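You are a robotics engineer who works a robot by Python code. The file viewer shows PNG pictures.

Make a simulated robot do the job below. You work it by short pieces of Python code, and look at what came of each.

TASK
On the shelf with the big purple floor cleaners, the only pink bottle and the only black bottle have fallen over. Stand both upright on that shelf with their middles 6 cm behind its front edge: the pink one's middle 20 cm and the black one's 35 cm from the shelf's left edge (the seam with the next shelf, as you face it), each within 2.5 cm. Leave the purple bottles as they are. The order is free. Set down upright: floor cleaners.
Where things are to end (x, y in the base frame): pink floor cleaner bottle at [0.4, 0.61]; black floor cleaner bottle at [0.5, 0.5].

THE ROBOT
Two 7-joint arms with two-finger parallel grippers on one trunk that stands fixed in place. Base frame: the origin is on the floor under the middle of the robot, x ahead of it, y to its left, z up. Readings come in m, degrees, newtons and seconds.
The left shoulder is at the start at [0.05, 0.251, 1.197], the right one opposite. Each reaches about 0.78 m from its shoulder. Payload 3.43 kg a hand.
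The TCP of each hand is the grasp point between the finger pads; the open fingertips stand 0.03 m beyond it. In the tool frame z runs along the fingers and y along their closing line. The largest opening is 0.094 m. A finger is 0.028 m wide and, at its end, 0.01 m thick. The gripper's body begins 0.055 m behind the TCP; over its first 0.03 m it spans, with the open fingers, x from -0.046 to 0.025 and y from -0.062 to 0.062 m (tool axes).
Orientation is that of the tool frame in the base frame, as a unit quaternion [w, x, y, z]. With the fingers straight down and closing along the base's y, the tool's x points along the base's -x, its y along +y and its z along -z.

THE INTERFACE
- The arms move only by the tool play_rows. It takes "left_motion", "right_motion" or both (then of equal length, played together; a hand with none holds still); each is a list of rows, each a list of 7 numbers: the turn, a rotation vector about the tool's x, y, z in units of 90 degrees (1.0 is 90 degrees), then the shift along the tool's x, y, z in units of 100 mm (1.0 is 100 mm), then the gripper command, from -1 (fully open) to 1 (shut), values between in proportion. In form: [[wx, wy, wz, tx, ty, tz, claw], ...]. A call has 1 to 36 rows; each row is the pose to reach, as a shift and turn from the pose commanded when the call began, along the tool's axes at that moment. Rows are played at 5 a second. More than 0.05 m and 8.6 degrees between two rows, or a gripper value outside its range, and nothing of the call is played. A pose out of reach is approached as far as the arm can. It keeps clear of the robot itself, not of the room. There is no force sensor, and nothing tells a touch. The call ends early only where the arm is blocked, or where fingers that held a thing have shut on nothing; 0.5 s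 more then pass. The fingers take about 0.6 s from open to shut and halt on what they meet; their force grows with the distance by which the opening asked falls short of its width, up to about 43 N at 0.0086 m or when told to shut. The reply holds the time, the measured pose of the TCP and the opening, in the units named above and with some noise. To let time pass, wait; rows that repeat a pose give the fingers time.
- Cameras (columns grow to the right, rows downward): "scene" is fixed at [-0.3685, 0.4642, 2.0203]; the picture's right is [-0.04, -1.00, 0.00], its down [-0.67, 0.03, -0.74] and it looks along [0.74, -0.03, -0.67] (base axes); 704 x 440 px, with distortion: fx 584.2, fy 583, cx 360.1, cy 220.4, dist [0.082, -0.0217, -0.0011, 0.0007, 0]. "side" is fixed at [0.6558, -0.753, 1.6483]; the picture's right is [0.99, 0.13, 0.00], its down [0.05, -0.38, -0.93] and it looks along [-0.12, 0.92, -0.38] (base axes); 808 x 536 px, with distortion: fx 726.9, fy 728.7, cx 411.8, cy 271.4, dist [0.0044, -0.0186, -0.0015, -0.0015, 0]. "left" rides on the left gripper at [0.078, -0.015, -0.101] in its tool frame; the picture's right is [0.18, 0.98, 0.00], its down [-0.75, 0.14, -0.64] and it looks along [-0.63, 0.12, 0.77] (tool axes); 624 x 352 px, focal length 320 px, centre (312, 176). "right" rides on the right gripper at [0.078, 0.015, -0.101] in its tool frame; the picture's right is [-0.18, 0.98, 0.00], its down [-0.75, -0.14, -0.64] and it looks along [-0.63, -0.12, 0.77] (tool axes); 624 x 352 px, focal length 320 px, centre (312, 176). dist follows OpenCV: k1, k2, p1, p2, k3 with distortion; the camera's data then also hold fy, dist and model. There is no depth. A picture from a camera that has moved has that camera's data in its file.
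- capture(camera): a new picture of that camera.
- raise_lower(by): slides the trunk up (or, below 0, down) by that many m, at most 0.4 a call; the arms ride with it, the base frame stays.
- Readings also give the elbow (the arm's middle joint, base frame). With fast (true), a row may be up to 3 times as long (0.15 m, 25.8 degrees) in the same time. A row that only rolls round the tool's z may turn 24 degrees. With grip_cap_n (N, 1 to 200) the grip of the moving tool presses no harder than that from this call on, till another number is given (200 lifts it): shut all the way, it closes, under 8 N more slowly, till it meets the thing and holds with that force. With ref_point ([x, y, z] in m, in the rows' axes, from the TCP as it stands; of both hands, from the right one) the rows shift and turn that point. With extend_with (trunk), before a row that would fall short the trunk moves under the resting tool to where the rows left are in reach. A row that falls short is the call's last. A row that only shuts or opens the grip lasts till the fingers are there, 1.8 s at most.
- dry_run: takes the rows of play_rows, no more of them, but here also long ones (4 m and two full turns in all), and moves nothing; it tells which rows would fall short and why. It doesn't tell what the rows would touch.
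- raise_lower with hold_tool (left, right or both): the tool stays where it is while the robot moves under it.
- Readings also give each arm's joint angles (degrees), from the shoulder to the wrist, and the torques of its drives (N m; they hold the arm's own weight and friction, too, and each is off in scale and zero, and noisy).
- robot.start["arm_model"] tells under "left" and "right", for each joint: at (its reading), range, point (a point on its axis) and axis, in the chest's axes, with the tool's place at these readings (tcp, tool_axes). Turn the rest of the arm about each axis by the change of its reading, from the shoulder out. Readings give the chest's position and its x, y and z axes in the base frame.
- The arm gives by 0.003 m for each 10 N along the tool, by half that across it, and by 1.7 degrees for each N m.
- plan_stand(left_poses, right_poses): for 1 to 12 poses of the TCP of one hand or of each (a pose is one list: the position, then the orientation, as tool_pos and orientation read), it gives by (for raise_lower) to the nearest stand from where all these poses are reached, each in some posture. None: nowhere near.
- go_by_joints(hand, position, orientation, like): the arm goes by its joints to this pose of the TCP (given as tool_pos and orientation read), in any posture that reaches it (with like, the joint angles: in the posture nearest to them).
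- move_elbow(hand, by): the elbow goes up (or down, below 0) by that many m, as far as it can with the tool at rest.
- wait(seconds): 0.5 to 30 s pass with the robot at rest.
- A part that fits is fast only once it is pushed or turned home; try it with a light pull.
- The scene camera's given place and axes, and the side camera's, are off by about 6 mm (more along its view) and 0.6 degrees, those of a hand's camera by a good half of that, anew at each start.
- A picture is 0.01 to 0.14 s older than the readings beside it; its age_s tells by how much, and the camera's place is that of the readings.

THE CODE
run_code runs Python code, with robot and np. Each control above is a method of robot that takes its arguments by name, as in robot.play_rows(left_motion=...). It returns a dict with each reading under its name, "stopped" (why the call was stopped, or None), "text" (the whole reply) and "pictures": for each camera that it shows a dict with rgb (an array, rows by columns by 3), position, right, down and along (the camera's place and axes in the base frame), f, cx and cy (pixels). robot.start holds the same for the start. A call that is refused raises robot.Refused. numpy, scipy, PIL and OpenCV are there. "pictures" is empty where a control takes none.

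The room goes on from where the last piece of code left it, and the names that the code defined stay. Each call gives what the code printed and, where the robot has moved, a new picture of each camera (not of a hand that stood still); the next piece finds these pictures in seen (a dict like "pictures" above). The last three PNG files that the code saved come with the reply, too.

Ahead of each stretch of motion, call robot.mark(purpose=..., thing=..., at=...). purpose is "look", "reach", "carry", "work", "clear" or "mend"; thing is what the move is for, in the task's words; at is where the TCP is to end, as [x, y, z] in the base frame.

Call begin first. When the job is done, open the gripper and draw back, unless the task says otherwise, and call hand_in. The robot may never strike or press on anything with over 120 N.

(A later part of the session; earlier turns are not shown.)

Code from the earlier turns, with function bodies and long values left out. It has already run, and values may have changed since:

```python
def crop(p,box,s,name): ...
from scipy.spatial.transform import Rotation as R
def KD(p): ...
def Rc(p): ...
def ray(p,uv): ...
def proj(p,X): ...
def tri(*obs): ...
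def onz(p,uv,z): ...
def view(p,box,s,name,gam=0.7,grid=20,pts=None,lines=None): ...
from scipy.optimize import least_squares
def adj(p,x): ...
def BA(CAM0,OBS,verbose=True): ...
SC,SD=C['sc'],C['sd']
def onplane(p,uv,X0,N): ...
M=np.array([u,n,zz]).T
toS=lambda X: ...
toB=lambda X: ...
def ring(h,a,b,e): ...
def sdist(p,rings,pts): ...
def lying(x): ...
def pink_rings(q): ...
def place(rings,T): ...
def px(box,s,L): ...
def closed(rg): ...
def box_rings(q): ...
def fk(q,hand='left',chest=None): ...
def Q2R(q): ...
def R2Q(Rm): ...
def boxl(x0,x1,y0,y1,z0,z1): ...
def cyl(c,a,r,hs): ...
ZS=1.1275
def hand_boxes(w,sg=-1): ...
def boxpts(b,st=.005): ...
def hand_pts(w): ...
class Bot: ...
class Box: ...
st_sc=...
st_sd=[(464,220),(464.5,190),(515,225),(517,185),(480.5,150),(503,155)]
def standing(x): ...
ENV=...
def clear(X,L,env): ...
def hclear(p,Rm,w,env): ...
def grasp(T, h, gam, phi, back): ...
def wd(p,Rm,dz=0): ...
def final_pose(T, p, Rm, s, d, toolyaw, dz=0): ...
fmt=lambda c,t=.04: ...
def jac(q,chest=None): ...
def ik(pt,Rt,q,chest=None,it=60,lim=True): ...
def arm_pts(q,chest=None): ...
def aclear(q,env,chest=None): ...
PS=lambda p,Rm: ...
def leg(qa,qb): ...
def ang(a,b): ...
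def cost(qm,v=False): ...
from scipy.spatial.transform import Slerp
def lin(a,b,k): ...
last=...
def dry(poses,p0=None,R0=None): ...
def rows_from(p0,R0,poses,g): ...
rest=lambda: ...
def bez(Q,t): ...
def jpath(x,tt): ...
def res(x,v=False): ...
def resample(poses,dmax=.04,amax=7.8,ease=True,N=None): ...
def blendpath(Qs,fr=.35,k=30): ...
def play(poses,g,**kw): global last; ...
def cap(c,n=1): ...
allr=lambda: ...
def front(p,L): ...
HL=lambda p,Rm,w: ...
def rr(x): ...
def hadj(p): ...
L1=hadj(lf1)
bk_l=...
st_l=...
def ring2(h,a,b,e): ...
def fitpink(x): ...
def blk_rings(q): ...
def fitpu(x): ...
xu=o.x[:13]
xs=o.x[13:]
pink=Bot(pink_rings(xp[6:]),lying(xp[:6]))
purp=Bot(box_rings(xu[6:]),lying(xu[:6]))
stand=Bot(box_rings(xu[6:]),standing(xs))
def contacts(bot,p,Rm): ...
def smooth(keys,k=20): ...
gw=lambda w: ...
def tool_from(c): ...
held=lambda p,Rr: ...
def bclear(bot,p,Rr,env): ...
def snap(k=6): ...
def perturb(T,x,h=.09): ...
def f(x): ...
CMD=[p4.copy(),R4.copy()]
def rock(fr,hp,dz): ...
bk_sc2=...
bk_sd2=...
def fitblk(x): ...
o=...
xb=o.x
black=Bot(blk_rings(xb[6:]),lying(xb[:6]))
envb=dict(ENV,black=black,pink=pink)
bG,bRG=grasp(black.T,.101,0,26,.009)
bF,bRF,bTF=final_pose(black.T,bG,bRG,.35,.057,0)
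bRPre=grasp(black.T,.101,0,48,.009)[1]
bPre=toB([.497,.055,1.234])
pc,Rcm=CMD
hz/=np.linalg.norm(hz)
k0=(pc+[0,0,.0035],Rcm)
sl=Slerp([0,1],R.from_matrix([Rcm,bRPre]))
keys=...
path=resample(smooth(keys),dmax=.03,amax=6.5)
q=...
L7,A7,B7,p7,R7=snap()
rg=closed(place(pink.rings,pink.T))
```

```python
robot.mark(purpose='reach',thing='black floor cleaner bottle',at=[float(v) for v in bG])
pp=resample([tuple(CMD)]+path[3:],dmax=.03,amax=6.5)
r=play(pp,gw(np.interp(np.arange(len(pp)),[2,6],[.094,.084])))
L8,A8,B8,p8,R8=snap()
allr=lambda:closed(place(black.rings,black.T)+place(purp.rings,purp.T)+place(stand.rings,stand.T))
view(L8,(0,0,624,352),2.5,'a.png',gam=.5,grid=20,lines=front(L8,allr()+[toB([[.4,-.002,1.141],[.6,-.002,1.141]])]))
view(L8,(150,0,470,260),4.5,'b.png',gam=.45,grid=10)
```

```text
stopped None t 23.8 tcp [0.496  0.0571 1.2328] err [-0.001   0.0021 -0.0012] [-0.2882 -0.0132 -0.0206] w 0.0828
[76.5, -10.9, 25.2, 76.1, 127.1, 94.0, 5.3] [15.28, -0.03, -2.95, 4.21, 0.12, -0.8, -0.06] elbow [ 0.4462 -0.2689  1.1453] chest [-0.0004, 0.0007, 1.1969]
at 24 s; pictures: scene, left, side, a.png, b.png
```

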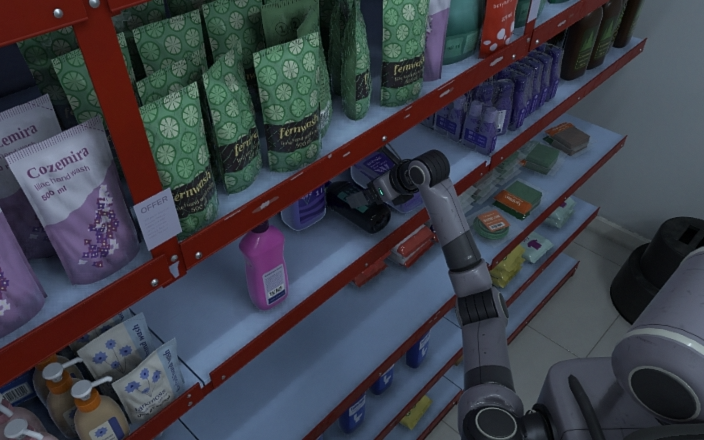

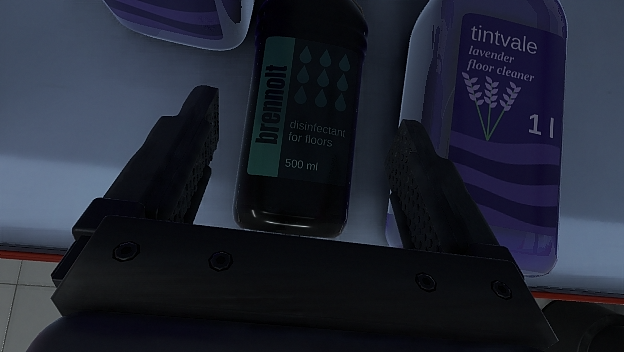

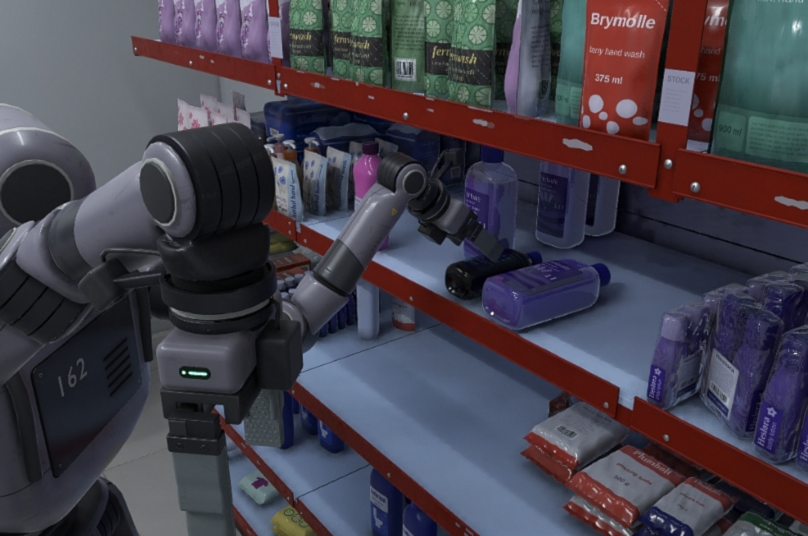

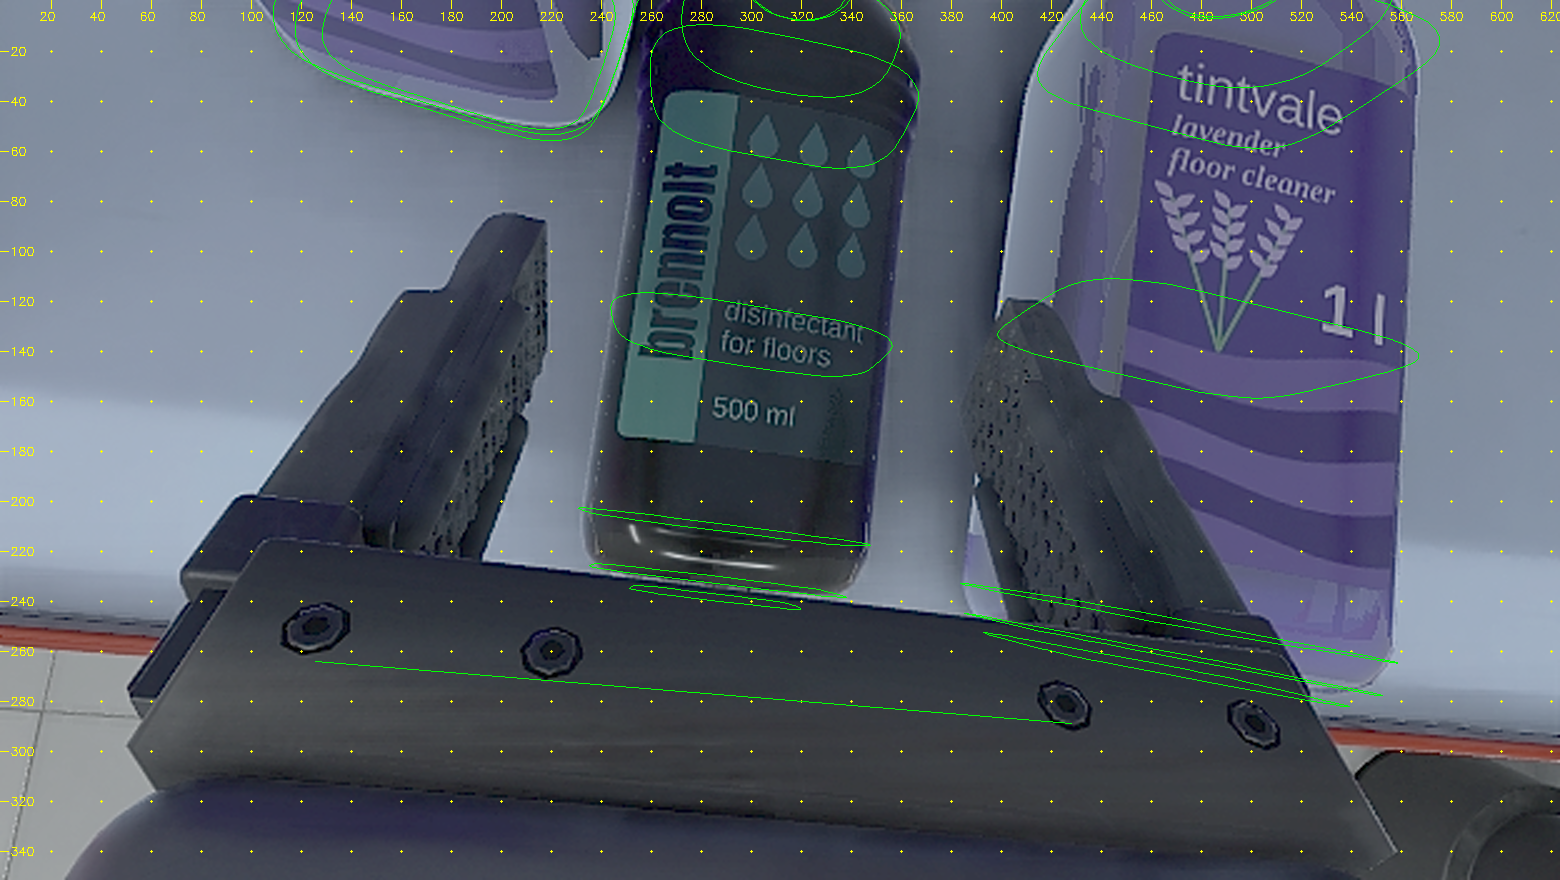

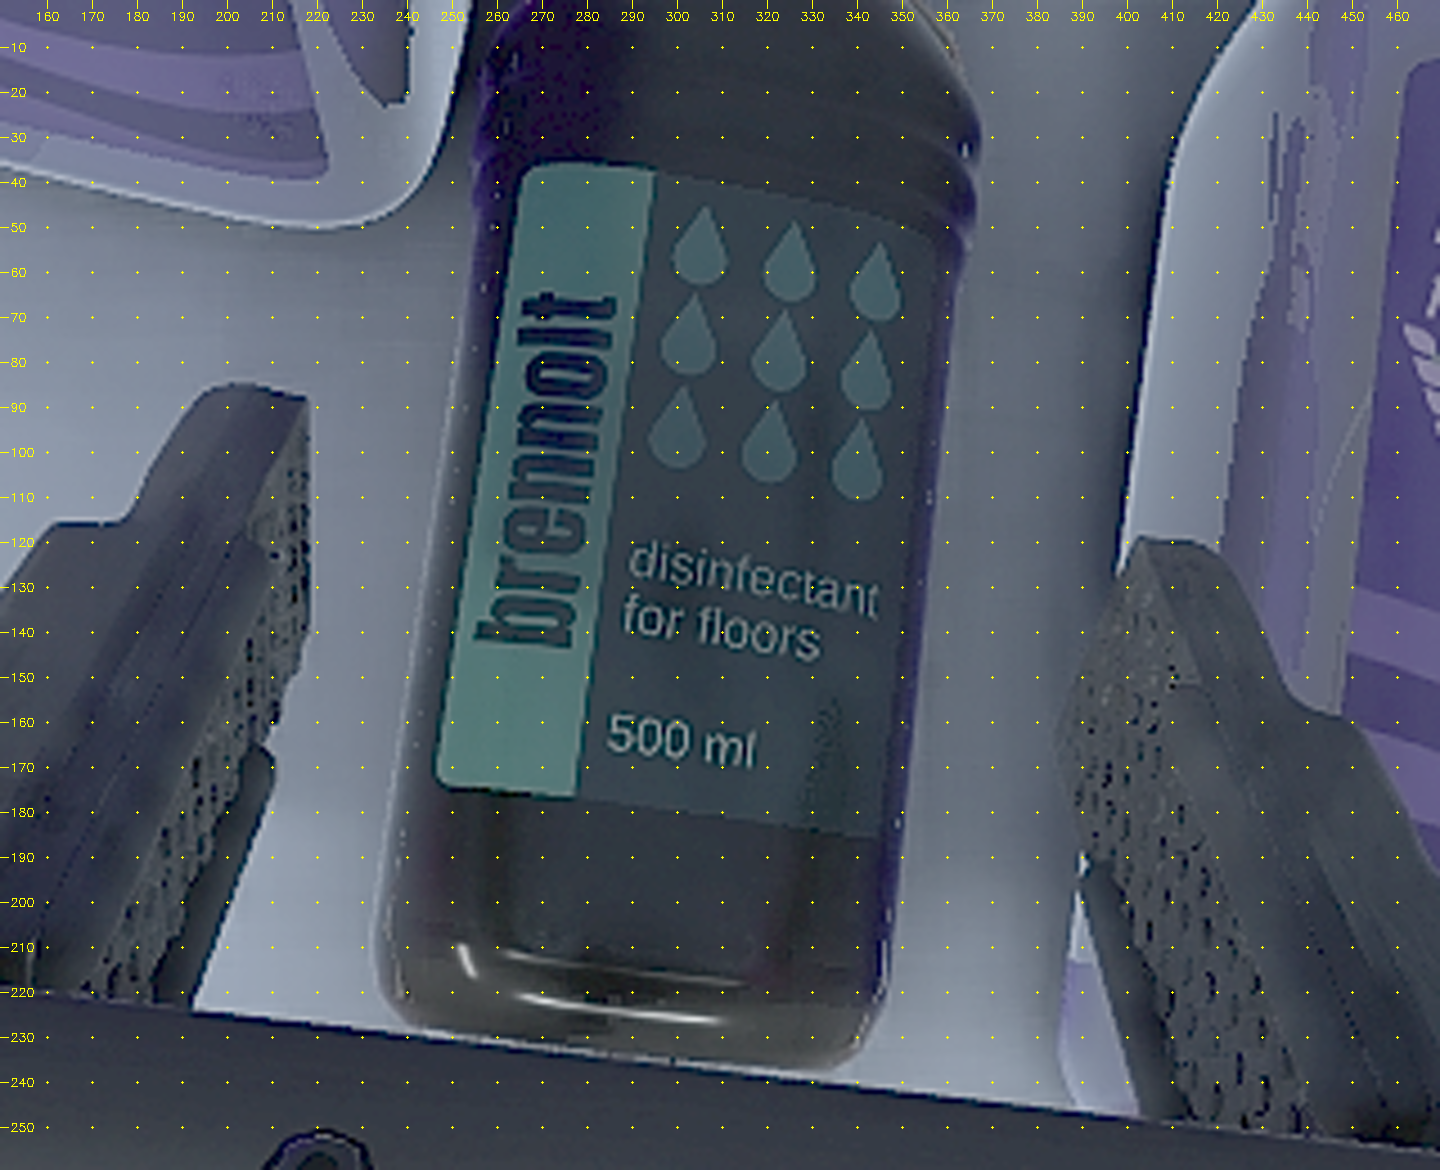

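```python
bk_8=px((150,0),4.5,[(500,20),(478,85),(471,160),(470,240),(455,360),(435,500),(412,660),(390,810),(375,940),(382,1000),(410,1025),(600,1050),(800,1070),(860,1048),(890,980),(903,840),(920,660),(940,470),(958,300),(978,200),(981,135),(960,60),(925,15)])
st_8=px((150,0),4.5,[(10,167),(150,200),(280,226),(350,226),(410,197),(445,130),(465,30)])+px((0,0),2.5,[(262,8),(290,50),(330,78)])
def fitblk(x):
    rg=place(blk_rings(x[6:]),lying(x[:6]))
    return np.r_[sdist(SC,rg,bk_sc2),sdist(SD,rg,bk_sd2),sdist(L1,rg,bk_l)/2,sdist(L8,rg,bk_8)/1.2,(x[-2]-3.2)/.7,(x[-1]-.01)/.004,x[5]/1,x[4]/.5,(x[2]-x[7]-ZS)/.002,(x[10]-x[9]-.025)/.003,(x[11]-.016)/.002,(x[9]-x[8]-.035)/.01]
o=least_squares(fitblk,xb,x_scale=[.003]*3+[1]*3+[.003]*6+[.2,.002],loss='soft_l1',bounds=([-9]*3+[-180]*3+[0]*6+[2,.002],[9]*3+[180]*3+[1]*6+[6,.02]));xb=o.x;print(xb,o.cost)
black=Bot(blk_rings(xb[6:]),lying(xb[:6]))
def fs(x):
    r2=place(box_rings(xu[6:]),standing(x));return np.r_[sdist(SC,r2,st_sc),sdist(SD,r2,st_sd),sdist(L1,r2,st_l)/2,sdist(L8,r2,st_8)]
o=least_squares(fs,xs,x_scale=[.01,.01,3],loss='soft_l1');xs=o.x;print(xs);stand=Bot(box_rings(xu[6:]),standing(xs));ENV['stand']=stand
envb=dict(ENV,black=black,pink=pink)
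bG,bRG=grasp(black.T,.100,0,26.5,.009);print(wd(bG,bRG),contacts(black,bG,bRG))
bF,bRF,bTF=final_pose(black.T,bG,bRG,.35,.057,0);print(fmt(hclear(bF,bRF,.094,ENV)))
print((p8-CMD[0])@M)
CMD=[(CMD[0]+p8)/2,R.from_matrix([CMD[1],R8]).mean().as_matrix()]
keys=[tuple(CMD),(bG+M@[0,-.024,.035],grasp(black.T,.1,0,34,.009)[1]),(bG,bRG)]
path=resample(smooth(keys),dmax=.014,amax=3.5);q=np.array(last['left_joint angles'])
for p,Rr in path:
    q,e=ik(p,Rr,q);print(toS(p).round(3),q.round(),fmt(hclear(p,Rr,.083,envb),.03),aclear(q,envb))
print(dry(path+lin((bG,bRG),(bF,bRF),6),*CMD))
```

```text
[ 0.4961  0.0232  1.1586 89.3159 -0.0887 -0.2364  0.0346  0.0283  0.1413
  0.1667  0.1967  0.015   3.8858  0.0152] 19.07454299946248
[ 0.4069  0.185  -3.2223]
0.5729535648546235 (array([-0.0125,  0.0346,  0.0028]), array([ 0.0122, -0.0346,  0.0151]))
{'deck': (0.0181, 'box'), 'lip': (0.0042, 'box')}
[-0.0004  0.002  -0.0004]
[0.497 0.06  1.231] [ 77. -10.  26.  74. 127.  94.   6.] {'purp': (0.0233, 'f+1_0'), 'black': (0.022, 'f-1_0')} (0.042, 'upper')
[0.497 0.069 1.226] [ 79.  -9.  27.  70. 128.  95.   7.] {'upper': (0.0284, 'wrist'), 'purp': (0.0212, 'f+1_0'), 'black': (0.017, 'f-1_0')} (0.032, 'upper')
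[0.497 0.077 1.219] [ 81.  -7.  29.  65. 128.  96.   8.] {'upper': (0.0226, 'wrist'), 'purp': (0.0198, 'f+1_0'), 'black': (0.0122, 'f-1_0')} (0.026, 'upper')
[0.497 0.086 1.211] [ 83.  -5.  31.  59. 129.  96.   9.] {'upper': (0.0214, 'wrist'), 'purp': (0.019, 'f+1_1'), 'black': (0.0083, 'f-1_0')} (0.025, 'upper')
[0.497 0.095 1.202] [ 85.  -3.  32.  53. 129.  96.  11.] {'upper': (0.0247, 'wrist'), 'purp': (0.0161, 'f+1_1'), 'stand': (0.028, 'f-1_0'), 'black': (0.0066, 'f-1_0')} (0.029, 'upper')
[0.497 0.103 1.193] [ 87.  -1.  33.  48. 130.  95.  13.] {'upper': (0.0297, 'wrist'), 'purp': (0.0149, 'f+1_1'), 'stand': (0.0212, 'f-1_0'), 'black': (0.0067, 'f-1_0')} (0.033, 'upper')
[0.497 0.11  1.182] [ 89.   1.  34.  42. 130.  94.  14.] {'deck': (0.0217, 'f-1_0'), 'purp': (0.015, 'f+1_1'), 'stand': (0.0151, 'f-1_0'), 'black': (0.0067, 'f-1_0')} (0.04, 'upper')
[0.497 0.116 1.172] [ 90.   3.  35.  36. 131.  93.  16.] {'deck': (0.0111, 'f-1_0'), 'purp': (0.0152, 'f+1_1'), 'stand': (0.0095, 'f-1_0'), 'black': (0.0068, 'f-1_0')} (0.047, 'upper')
[0.497 0.119 1.166] [ 91.   4.  36.  33. 131.  92.  17.] {'deck': (0.0057, 'f-1_0'), 'purp': (0.0154, 'f+1_1'), 'stand': (0.0071, 'f-1_0'), 'black': (0.0069, 'f+1_0')} (0.051, 'upper')
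every row is in reach
at 24 s; pictures: scene, side
```

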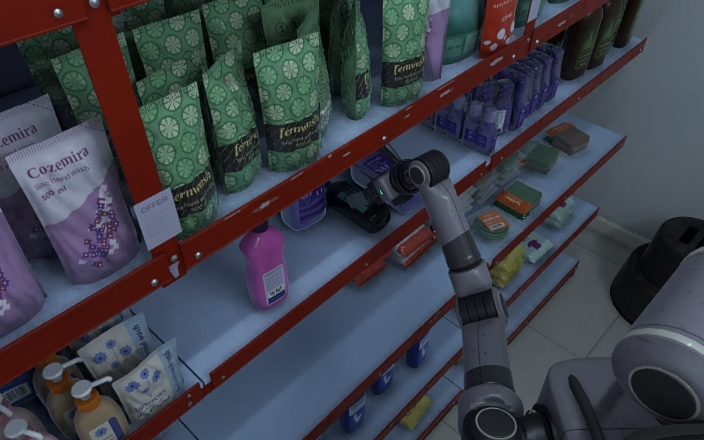

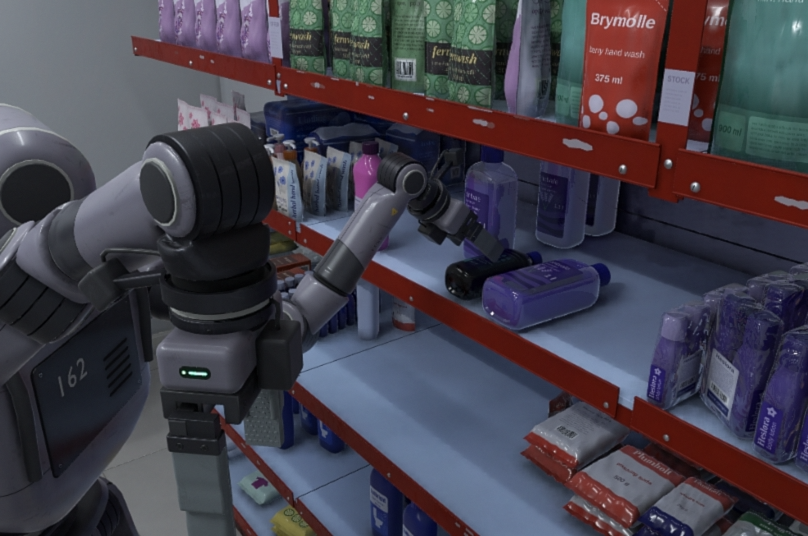

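```python
bG,bRG=grasp(black.T,.103,0,26,.0095);print(wd(bG,bRG))
bF,bRF,bTF=final_pose(black.T,bG,bRG,.35,.057,0);print(fmt(hclear(bF,bRF,.094,ENV)))
keys=[tuple(CMD),(bG+M@[0,-.026,.035],grasp(black.T,.1,0,34,.009)[1]),(bG,bRG)]
path=resample(smooth(keys),dmax=.014,amax=3.5)
ok=min(min(v[0] for v in hclear(p,Rr,.083,envb).values()) for p,Rr in path);d=dry(path+lin((bG,bRG),(bF,bRF),6),*CMD);print(ok,d)
if ok>.003 and d.startswith('every'):
    robot.mark(purpose='reach',thing='black floor cleaner bottle',at=[float(v) for v in bG])
    r=play(path,gw(.084))
    L9,A9,B9,p9,R9=snap()
    view(L9,(0,0,624,352),2.5,'a.png',gam=.45,grid=20,lines=front(L9,allr()))
    view(B9,(400,140,620,340),5,'c.png',gam=.5,grid=10,lines=HL(p9,R9,.083))
    print(contacts(black,p9,R9))
```

```text
0.5768818352920645
{'deck': (0.0216, 'box'), 'lip': (0.0075, 'box')}
0.0047 every row is in reach
stopped None t 26.2 tcp [0.4962 0.1198 1.1685] err [-0.001  -0.0021  0.0015] [ 0.1874 -0.0421  0.1936] w 0.0828
[91.6, 4.2, 36.5, 32.4, 130.1, 92.0, 17.0] [17.38, -0.6, -2.42, 4.6, -0.13, -0.47, 0.03] elbow [ 0.3934 -0.2091  1.2206] chest [-0.0004, 0.0007, 1.1969]
(array([0.0137, 0.0359, 0.0183]), array([-0.0136, -0.0335,  0.0048]))
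at 26 s; pictures: scene, left, side, a.png, c.png
```

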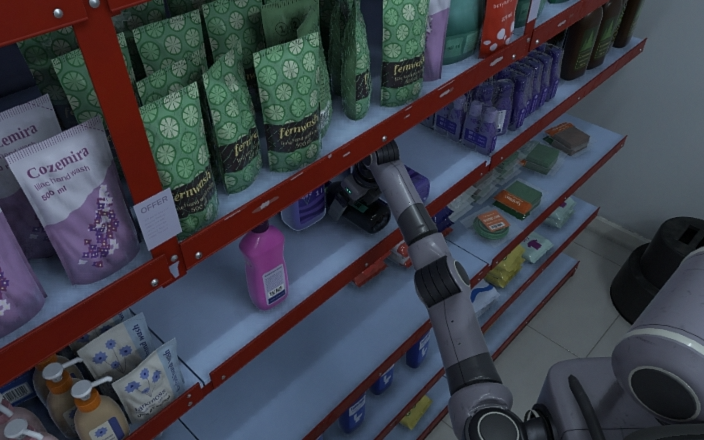

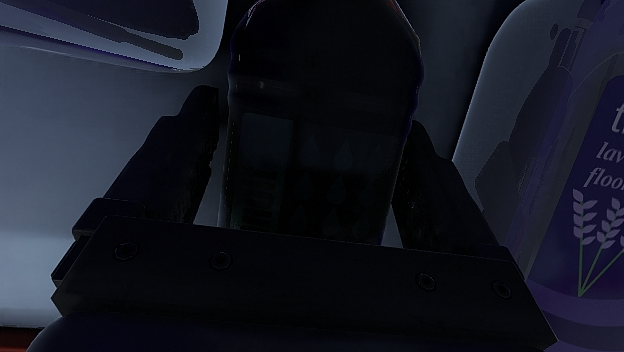

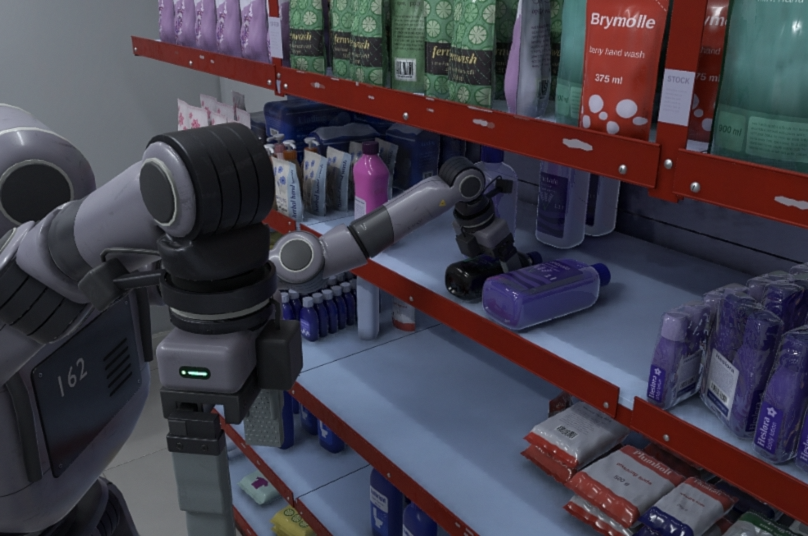

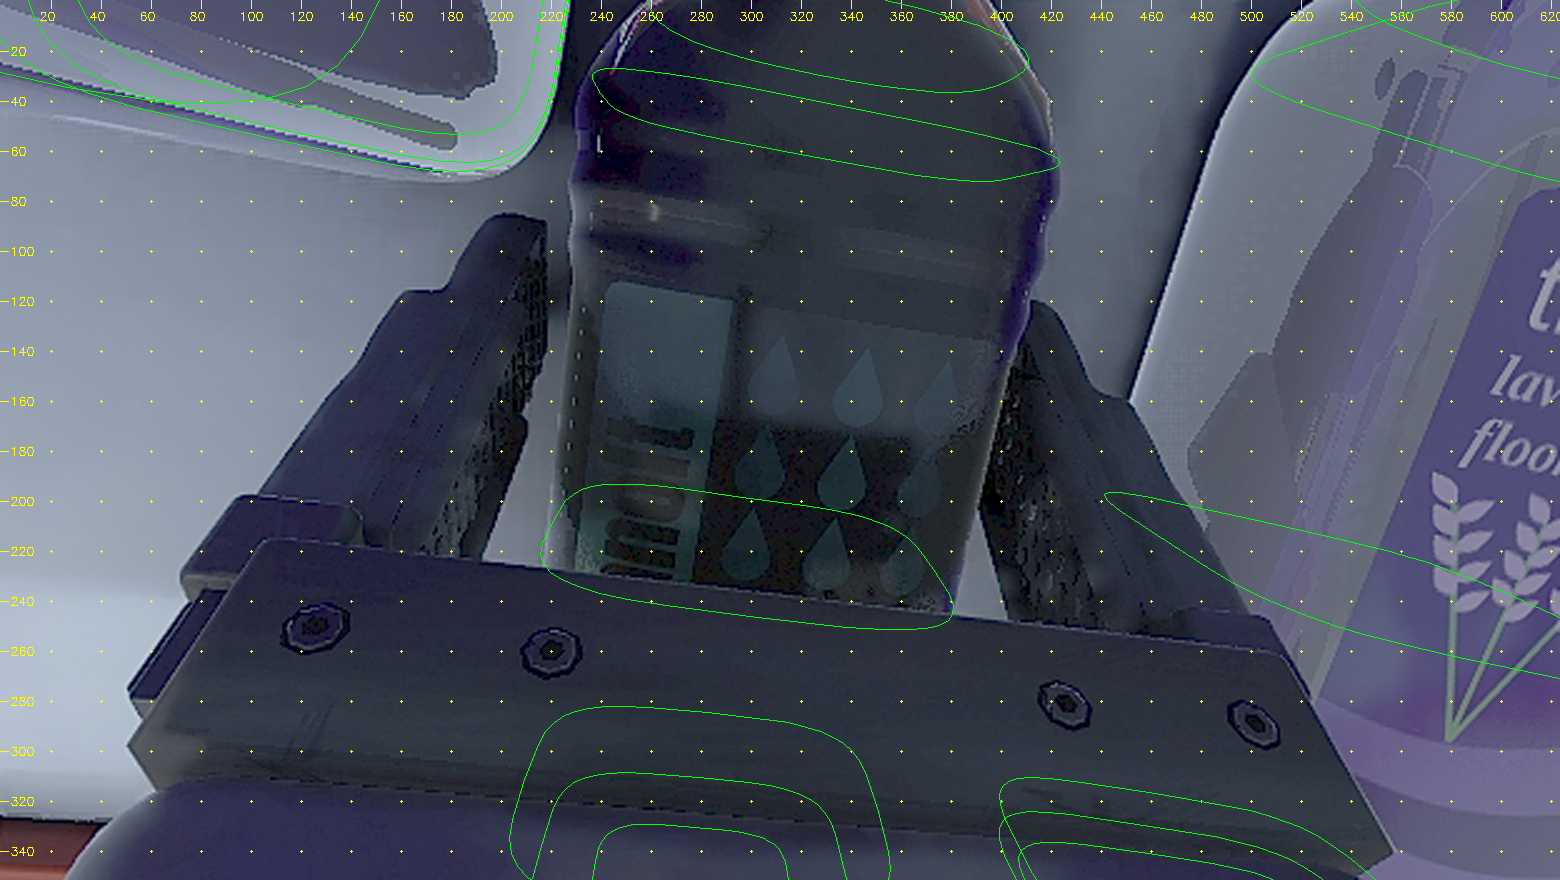

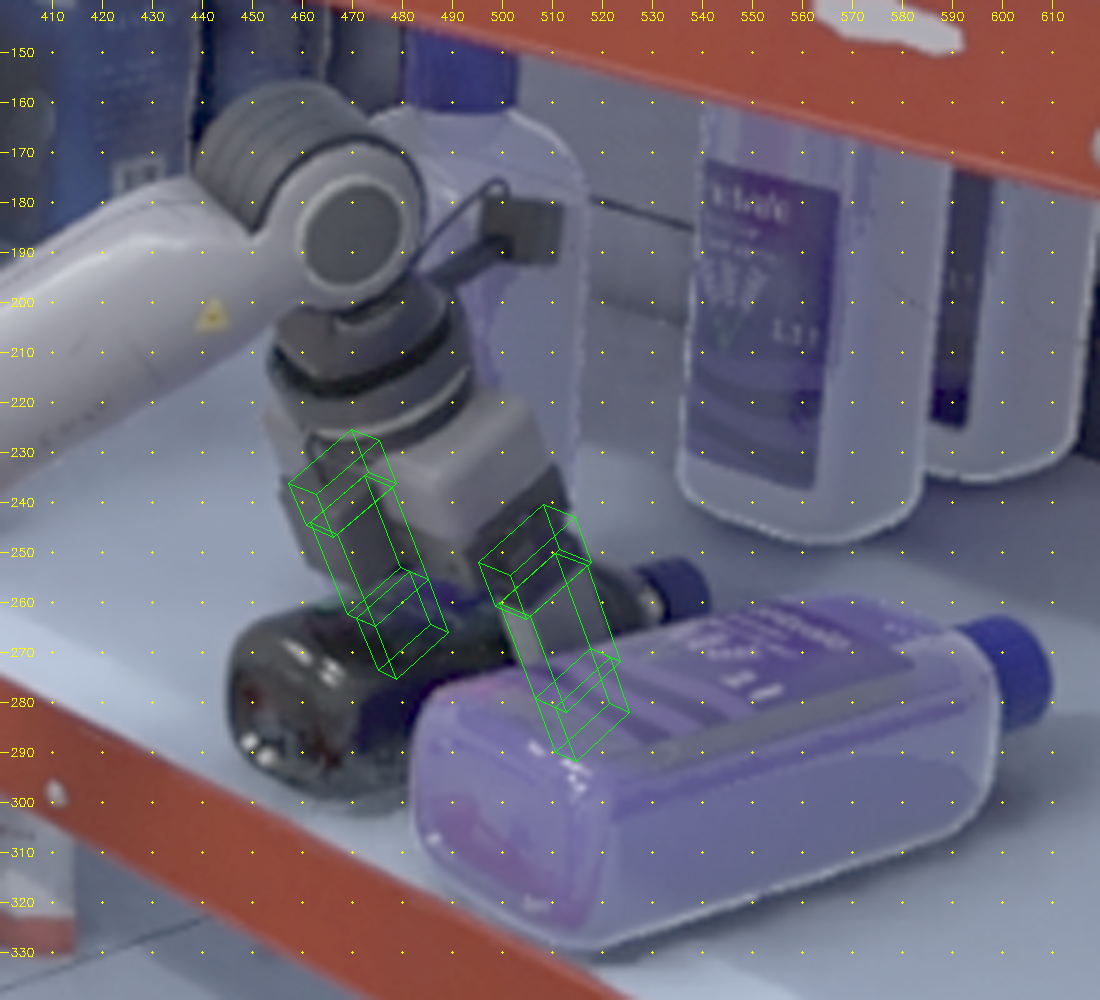

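```python
r=play([tuple(CMD)],1)
L10,A10,B10,p10,R10=snap()
IH=[R10.T@(black.T[0]-p10),R10.T@black.T[1]];cy=(IH[0]+IH[1][:,2]*.103);IH[0][1]-=cy[1];ctb=IH[0]+IH[1][:,2]*.103;print(IH,ctb)
CMD=[(CMD[0]+p10)/2,R.from_matrix([CMD[1],R10]).mean().as_matrix()]
bF,bRF,bTF=final_pose(held(p10,R10),p10,R10,.35,.057,0)
sl=Slerp([0,90],R.from_matrix([R10,bRF]))
def K(t,c): Rr=sl(t).as_matrix();return toB(c)-Rr@ctb,Rr
keys=[tuple(CMD),K(9,[.497,.127,1.184]),K(32,[.497,.116,1.222]),K(56,[.485,.093,1.248]),K(76,[.43,.069,1.255]),K(88,[.365,.058,1.252]),(bF+[0,0,.015],bRF)]
path=resample(smooth(keys),dmax=.02,amax=5);q=np.array(last['left_joint angles']);e2=dict(ENV,pink=pink)
for p,Rr in path:
    q,e=ik(p,Rr,q);print(toS(p).round(3),q.round(),fmt(hclear(p,Rr,.069,e2),.03),bclear(black,p,Rr,e2),aclear(q,e2))
print(len(path),dry(path+[(bF,bRF)],*CMD))
view(L10,(0,0,624,352),2.5,'a.png',gam=.45,grid=20,lines=front(L10,closed(place(black.rings,held(p10,R10)))))
```

```text
stopped None t 27.2 tcp [0.4967 0.1198 1.1687] err [-0.0005 -0.0022  0.0017] [0.3437 0.0414 0.1046] w 0.0746
[91.6, 4.2, 36.5, 32.4, 130.0, 92.0, 17.0] [17.3, 0.06, -2.18, 4.57, -0.03, -0.4, 0.0] elbow [ 0.3934 -0.2091  1.2206] chest [-0.0004, 0.0006, 1.1969]
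[array([-0.0912, -0.0002, -0.0334]), array([[ 0.0022,  0.4443,  0.8959],
       [-1.    ,  0.0005,  0.0022],
       [ 0.0006, -0.8959,  0.4443]])] [0.001  0.     0.0124]
[0.497 0.121 1.176] [ 91.   3.  36.  35. 130.  91.  16.] {'deck': (0.0151, 'f-1_0'), 'purp': (0.0229, 'f+1_1'), 'stand': (0.0091, 'f-1_0')} {'deck': 0.0065, 'lip': 0.0249, 'purp': 0.0331, 'stand': 0.0106} (0.045, 'upper')
[0.497 0.12  1.189] [ 88.   1.  34.  43. 129.  90.  14.] {'deck': (0.0287, 'f-1_0'), 'purp': (0.0234, 'f+1_1'), 'stand': (0.0088, 'f-1_0')} {'deck': 0.0136, 'lip': 0.0283, 'purp': 0.0331, 'stand': 0.0106} (0.04, 'upper')
[0.497 0.118 1.199] [ 86.  -2.  33.  50. 129.  89.  12.] {'purp': (0.0242, 'f+1_1'), 'stand': (0.0089, 'f-1_0')} {'deck': 0.0176, 'lip': 0.0309, 'purp': 0.0332, 'stand': 0.0106} (0.04, 'upper')
[0.497 0.116 1.207] [ 83.  -4.  31.  56. 128.  87.  11.] {'purp': (0.026, 'f+1_1'), 'stand': (0.0098, 'f-1_0')} {'deck': 0.0203, 'lip': 0.0326, 'purp': 0.0332, 'stand': 0.0109} (0.042, 'upper')
[0.497 0.113 1.215] [ 80.  -5.  30.  62. 128.  84.  10.] {'purp': (0.0283, 'f+1_1'), 'stand': (0.0114, 'f-1_0')} {'deck': 0.0217, 'lip': 0.0339, 'purp': 0.0331, 'stand': 0.0114} (0.046, 'upper')
[0.497 0.109 1.221] [ 77.  -7.  28.  67. 128.  82.   9.] {'stand': (0.0136, 'f-1_0')} {'deck': 0.0225, 'purp': 0.0331, 'stand': 0.0121} (0.053, 'upper')
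[0.497 0.105 1.227] [ 74.  -8.  27.  71. 128.  79.   9.] {'stand': (0.0163, 'f-1_0')} {'deck': 0.0229, 'purp': 0.0331, 'stand': 0.013} (0.063, 'upper')
[0.496 0.101 1.232] [ 71.  -9.  25.  76. 128.  75.   8.] {'stand': (0.0195, 'f-1_0')} {'deck': 0.0234, 'purp': 0.0336, 'stand': 0.0142} (0.074, 'upper')
[0.495 0.097 1.237] [ 68. -10.  23.  80. 128.  72.   8.] {'stand': (0.023, 'f-1_0')} {'deck': 0.0243, 'stand': 0.0155} (0.087, 'upper')
[0.493 0.092 1.242] [ 65. -11.  22.  84. 128.  68.   9.] {'stand': (0.0273, 'f-1_0')} {'deck': 0.0253, 'stand': 0.0168} (0.101, 'upper')
[0.489 0.087 1.246] [ 62. -11.  21.  87. 128.  65.   9.] {} {'deck': 0.0262, 'stand': 0.0189} (0.116, 'upper')
[0.485 0.081 1.248] [ 59. -11.  19.  91. 128.  61.  10.] {} {'deck': 0.0262, 'stand': 0.0218} (0.13, 'lip')
[0.479 0.076 1.25 ] [ 55. -11.  18.  94. 129.  56.  10.] {} {'deck': 0.0254, 'stand': 0.0249} (0.125, 'lip')
[0.468 0.07  1.25 ] [ 51. -10.  17.  98. 129.  52.  11.] {} {'deck': 0.0251, 'lip': 0.0338, 'stand': 0.0288} (0.12, 'lip')
[0.452 0.064 1.251] [ 47.  -9.  17. 102. 131.  48.  11.] {} {'deck': 0.0248, 'lip': 0.0327, 'stand': 0.0346} (0.115, 'lip')
[0.434 0.058 1.251] [ 43.  -7.  17. 106. 133.  43.  11.] {} {'deck': 0.0246, 'lip': 0.0315} (0.109, 'lip')
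[0.415 0.054 1.251] [ 40.  -5.  18. 109. 135.  39.  12.] {} {'deck': 0.0244, 'lip': 0.0312} (0.103, 'lip')
[0.396 0.051 1.25 ] [ 36.  -3.  19. 111. 137.  35.  13.] {} {'deck': 0.0236, 'lip': 0.0312} (0.097, 'lip')
[0.377 0.048 1.248] [ 33.  -1.  21. 113. 139.  31.  14.] {} {'deck': 0.0223, 'lip': 0.0316} (0.093, 'lip')
[0.359 0.047 1.244] [ 30.   1.  23. 114. 141.  28.  15.] {'lip': (0.0242, 'box')} {'deck': 0.0192, 'lip': 0.0324} (0.088, 'lip')
[0.35  0.046 1.239] [ 28.   2.  24. 115. 142.  26.  16.] {'lip': (0.0185, 'box')} {'deck': 0.015, 'lip': 0.0325} (0.085, 'lip')
21 every row is in reach
at 27 s; pictures: scene, left, side, a.png
```

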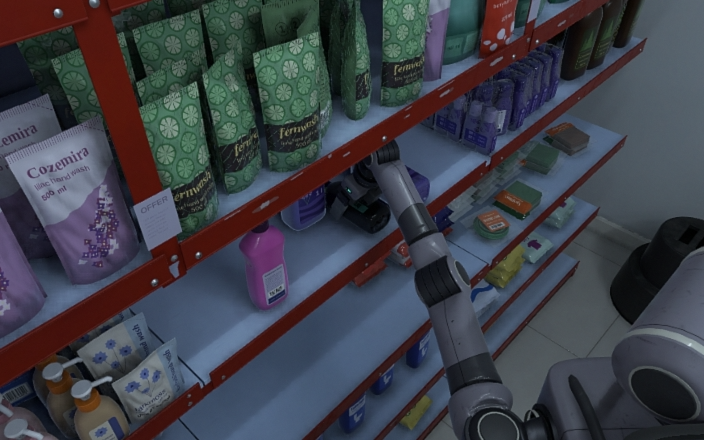

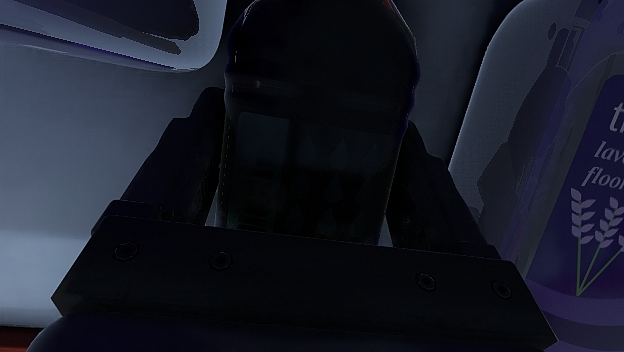

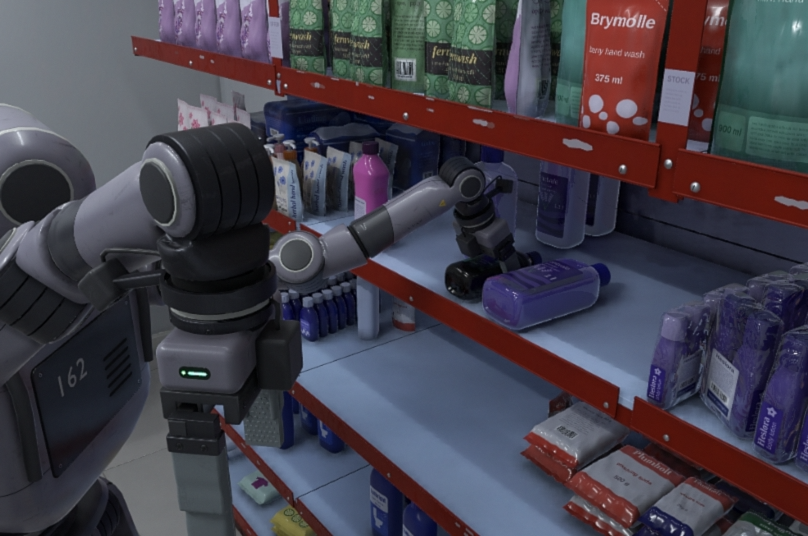

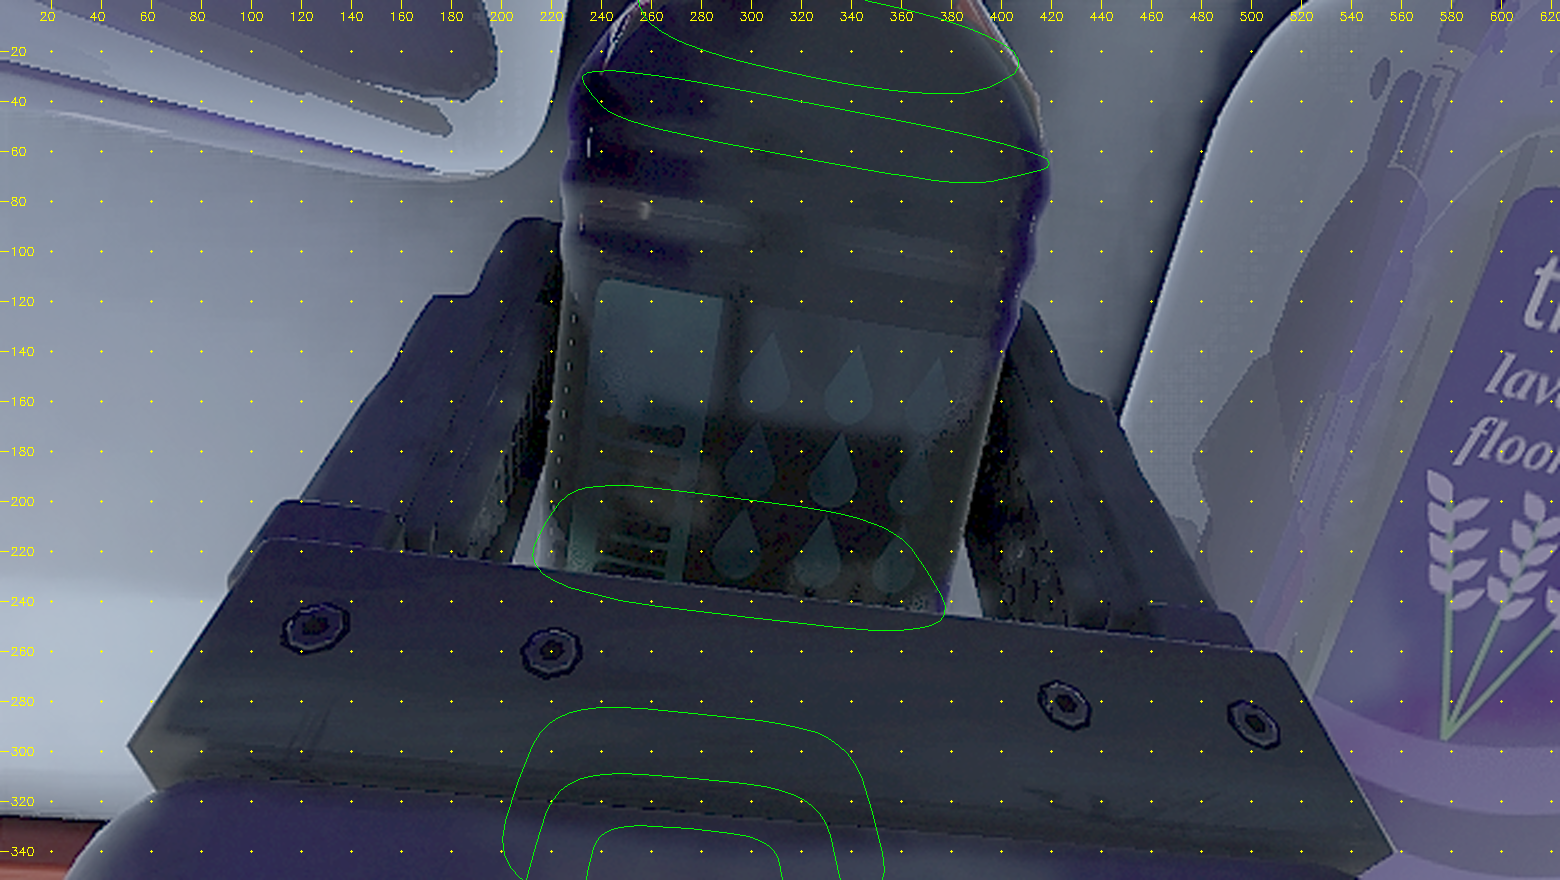

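```python
robot.mark(purpose='carry',thing='black floor cleaner bottle',at=[float(v) for v in bF])
r=play(path,1)
L11,A11,B11,p11,R11=snap()
rg=closed(place(black.rings,held(p11,R11)))
view(L11,(0,0,624,352),2.5,'a.png',gam=.45,grid=20,lines=front(L11,rg))
view(A11,(260,150,400,290),8,'b.png',gam=.5,grid=10,lines=rg)
view(B11,(350,130,490,300),7,'c.png',gam=.5,grid=10,lines=rg)
```

```text
stopped None t 31.8 tcp [0.3495 0.0475 1.2388] err [-0.0005  0.0011 -0.0003] [ 0.0231 -0.2047  0.2549] w 0.0746
[27.7, 3.5, 22.6, 114.6, 139.1, 26.9, 20.2] [12.9, 4.73, -1.28, 7.46, -0.13, -1.61, -0.04] elbow [ 0.2979 -0.3137  0.9428] chest [0.0001, 0.0009, 1.1972]
at 32 s; pictures: scene, left, side, a.png, b.png, c.png
```

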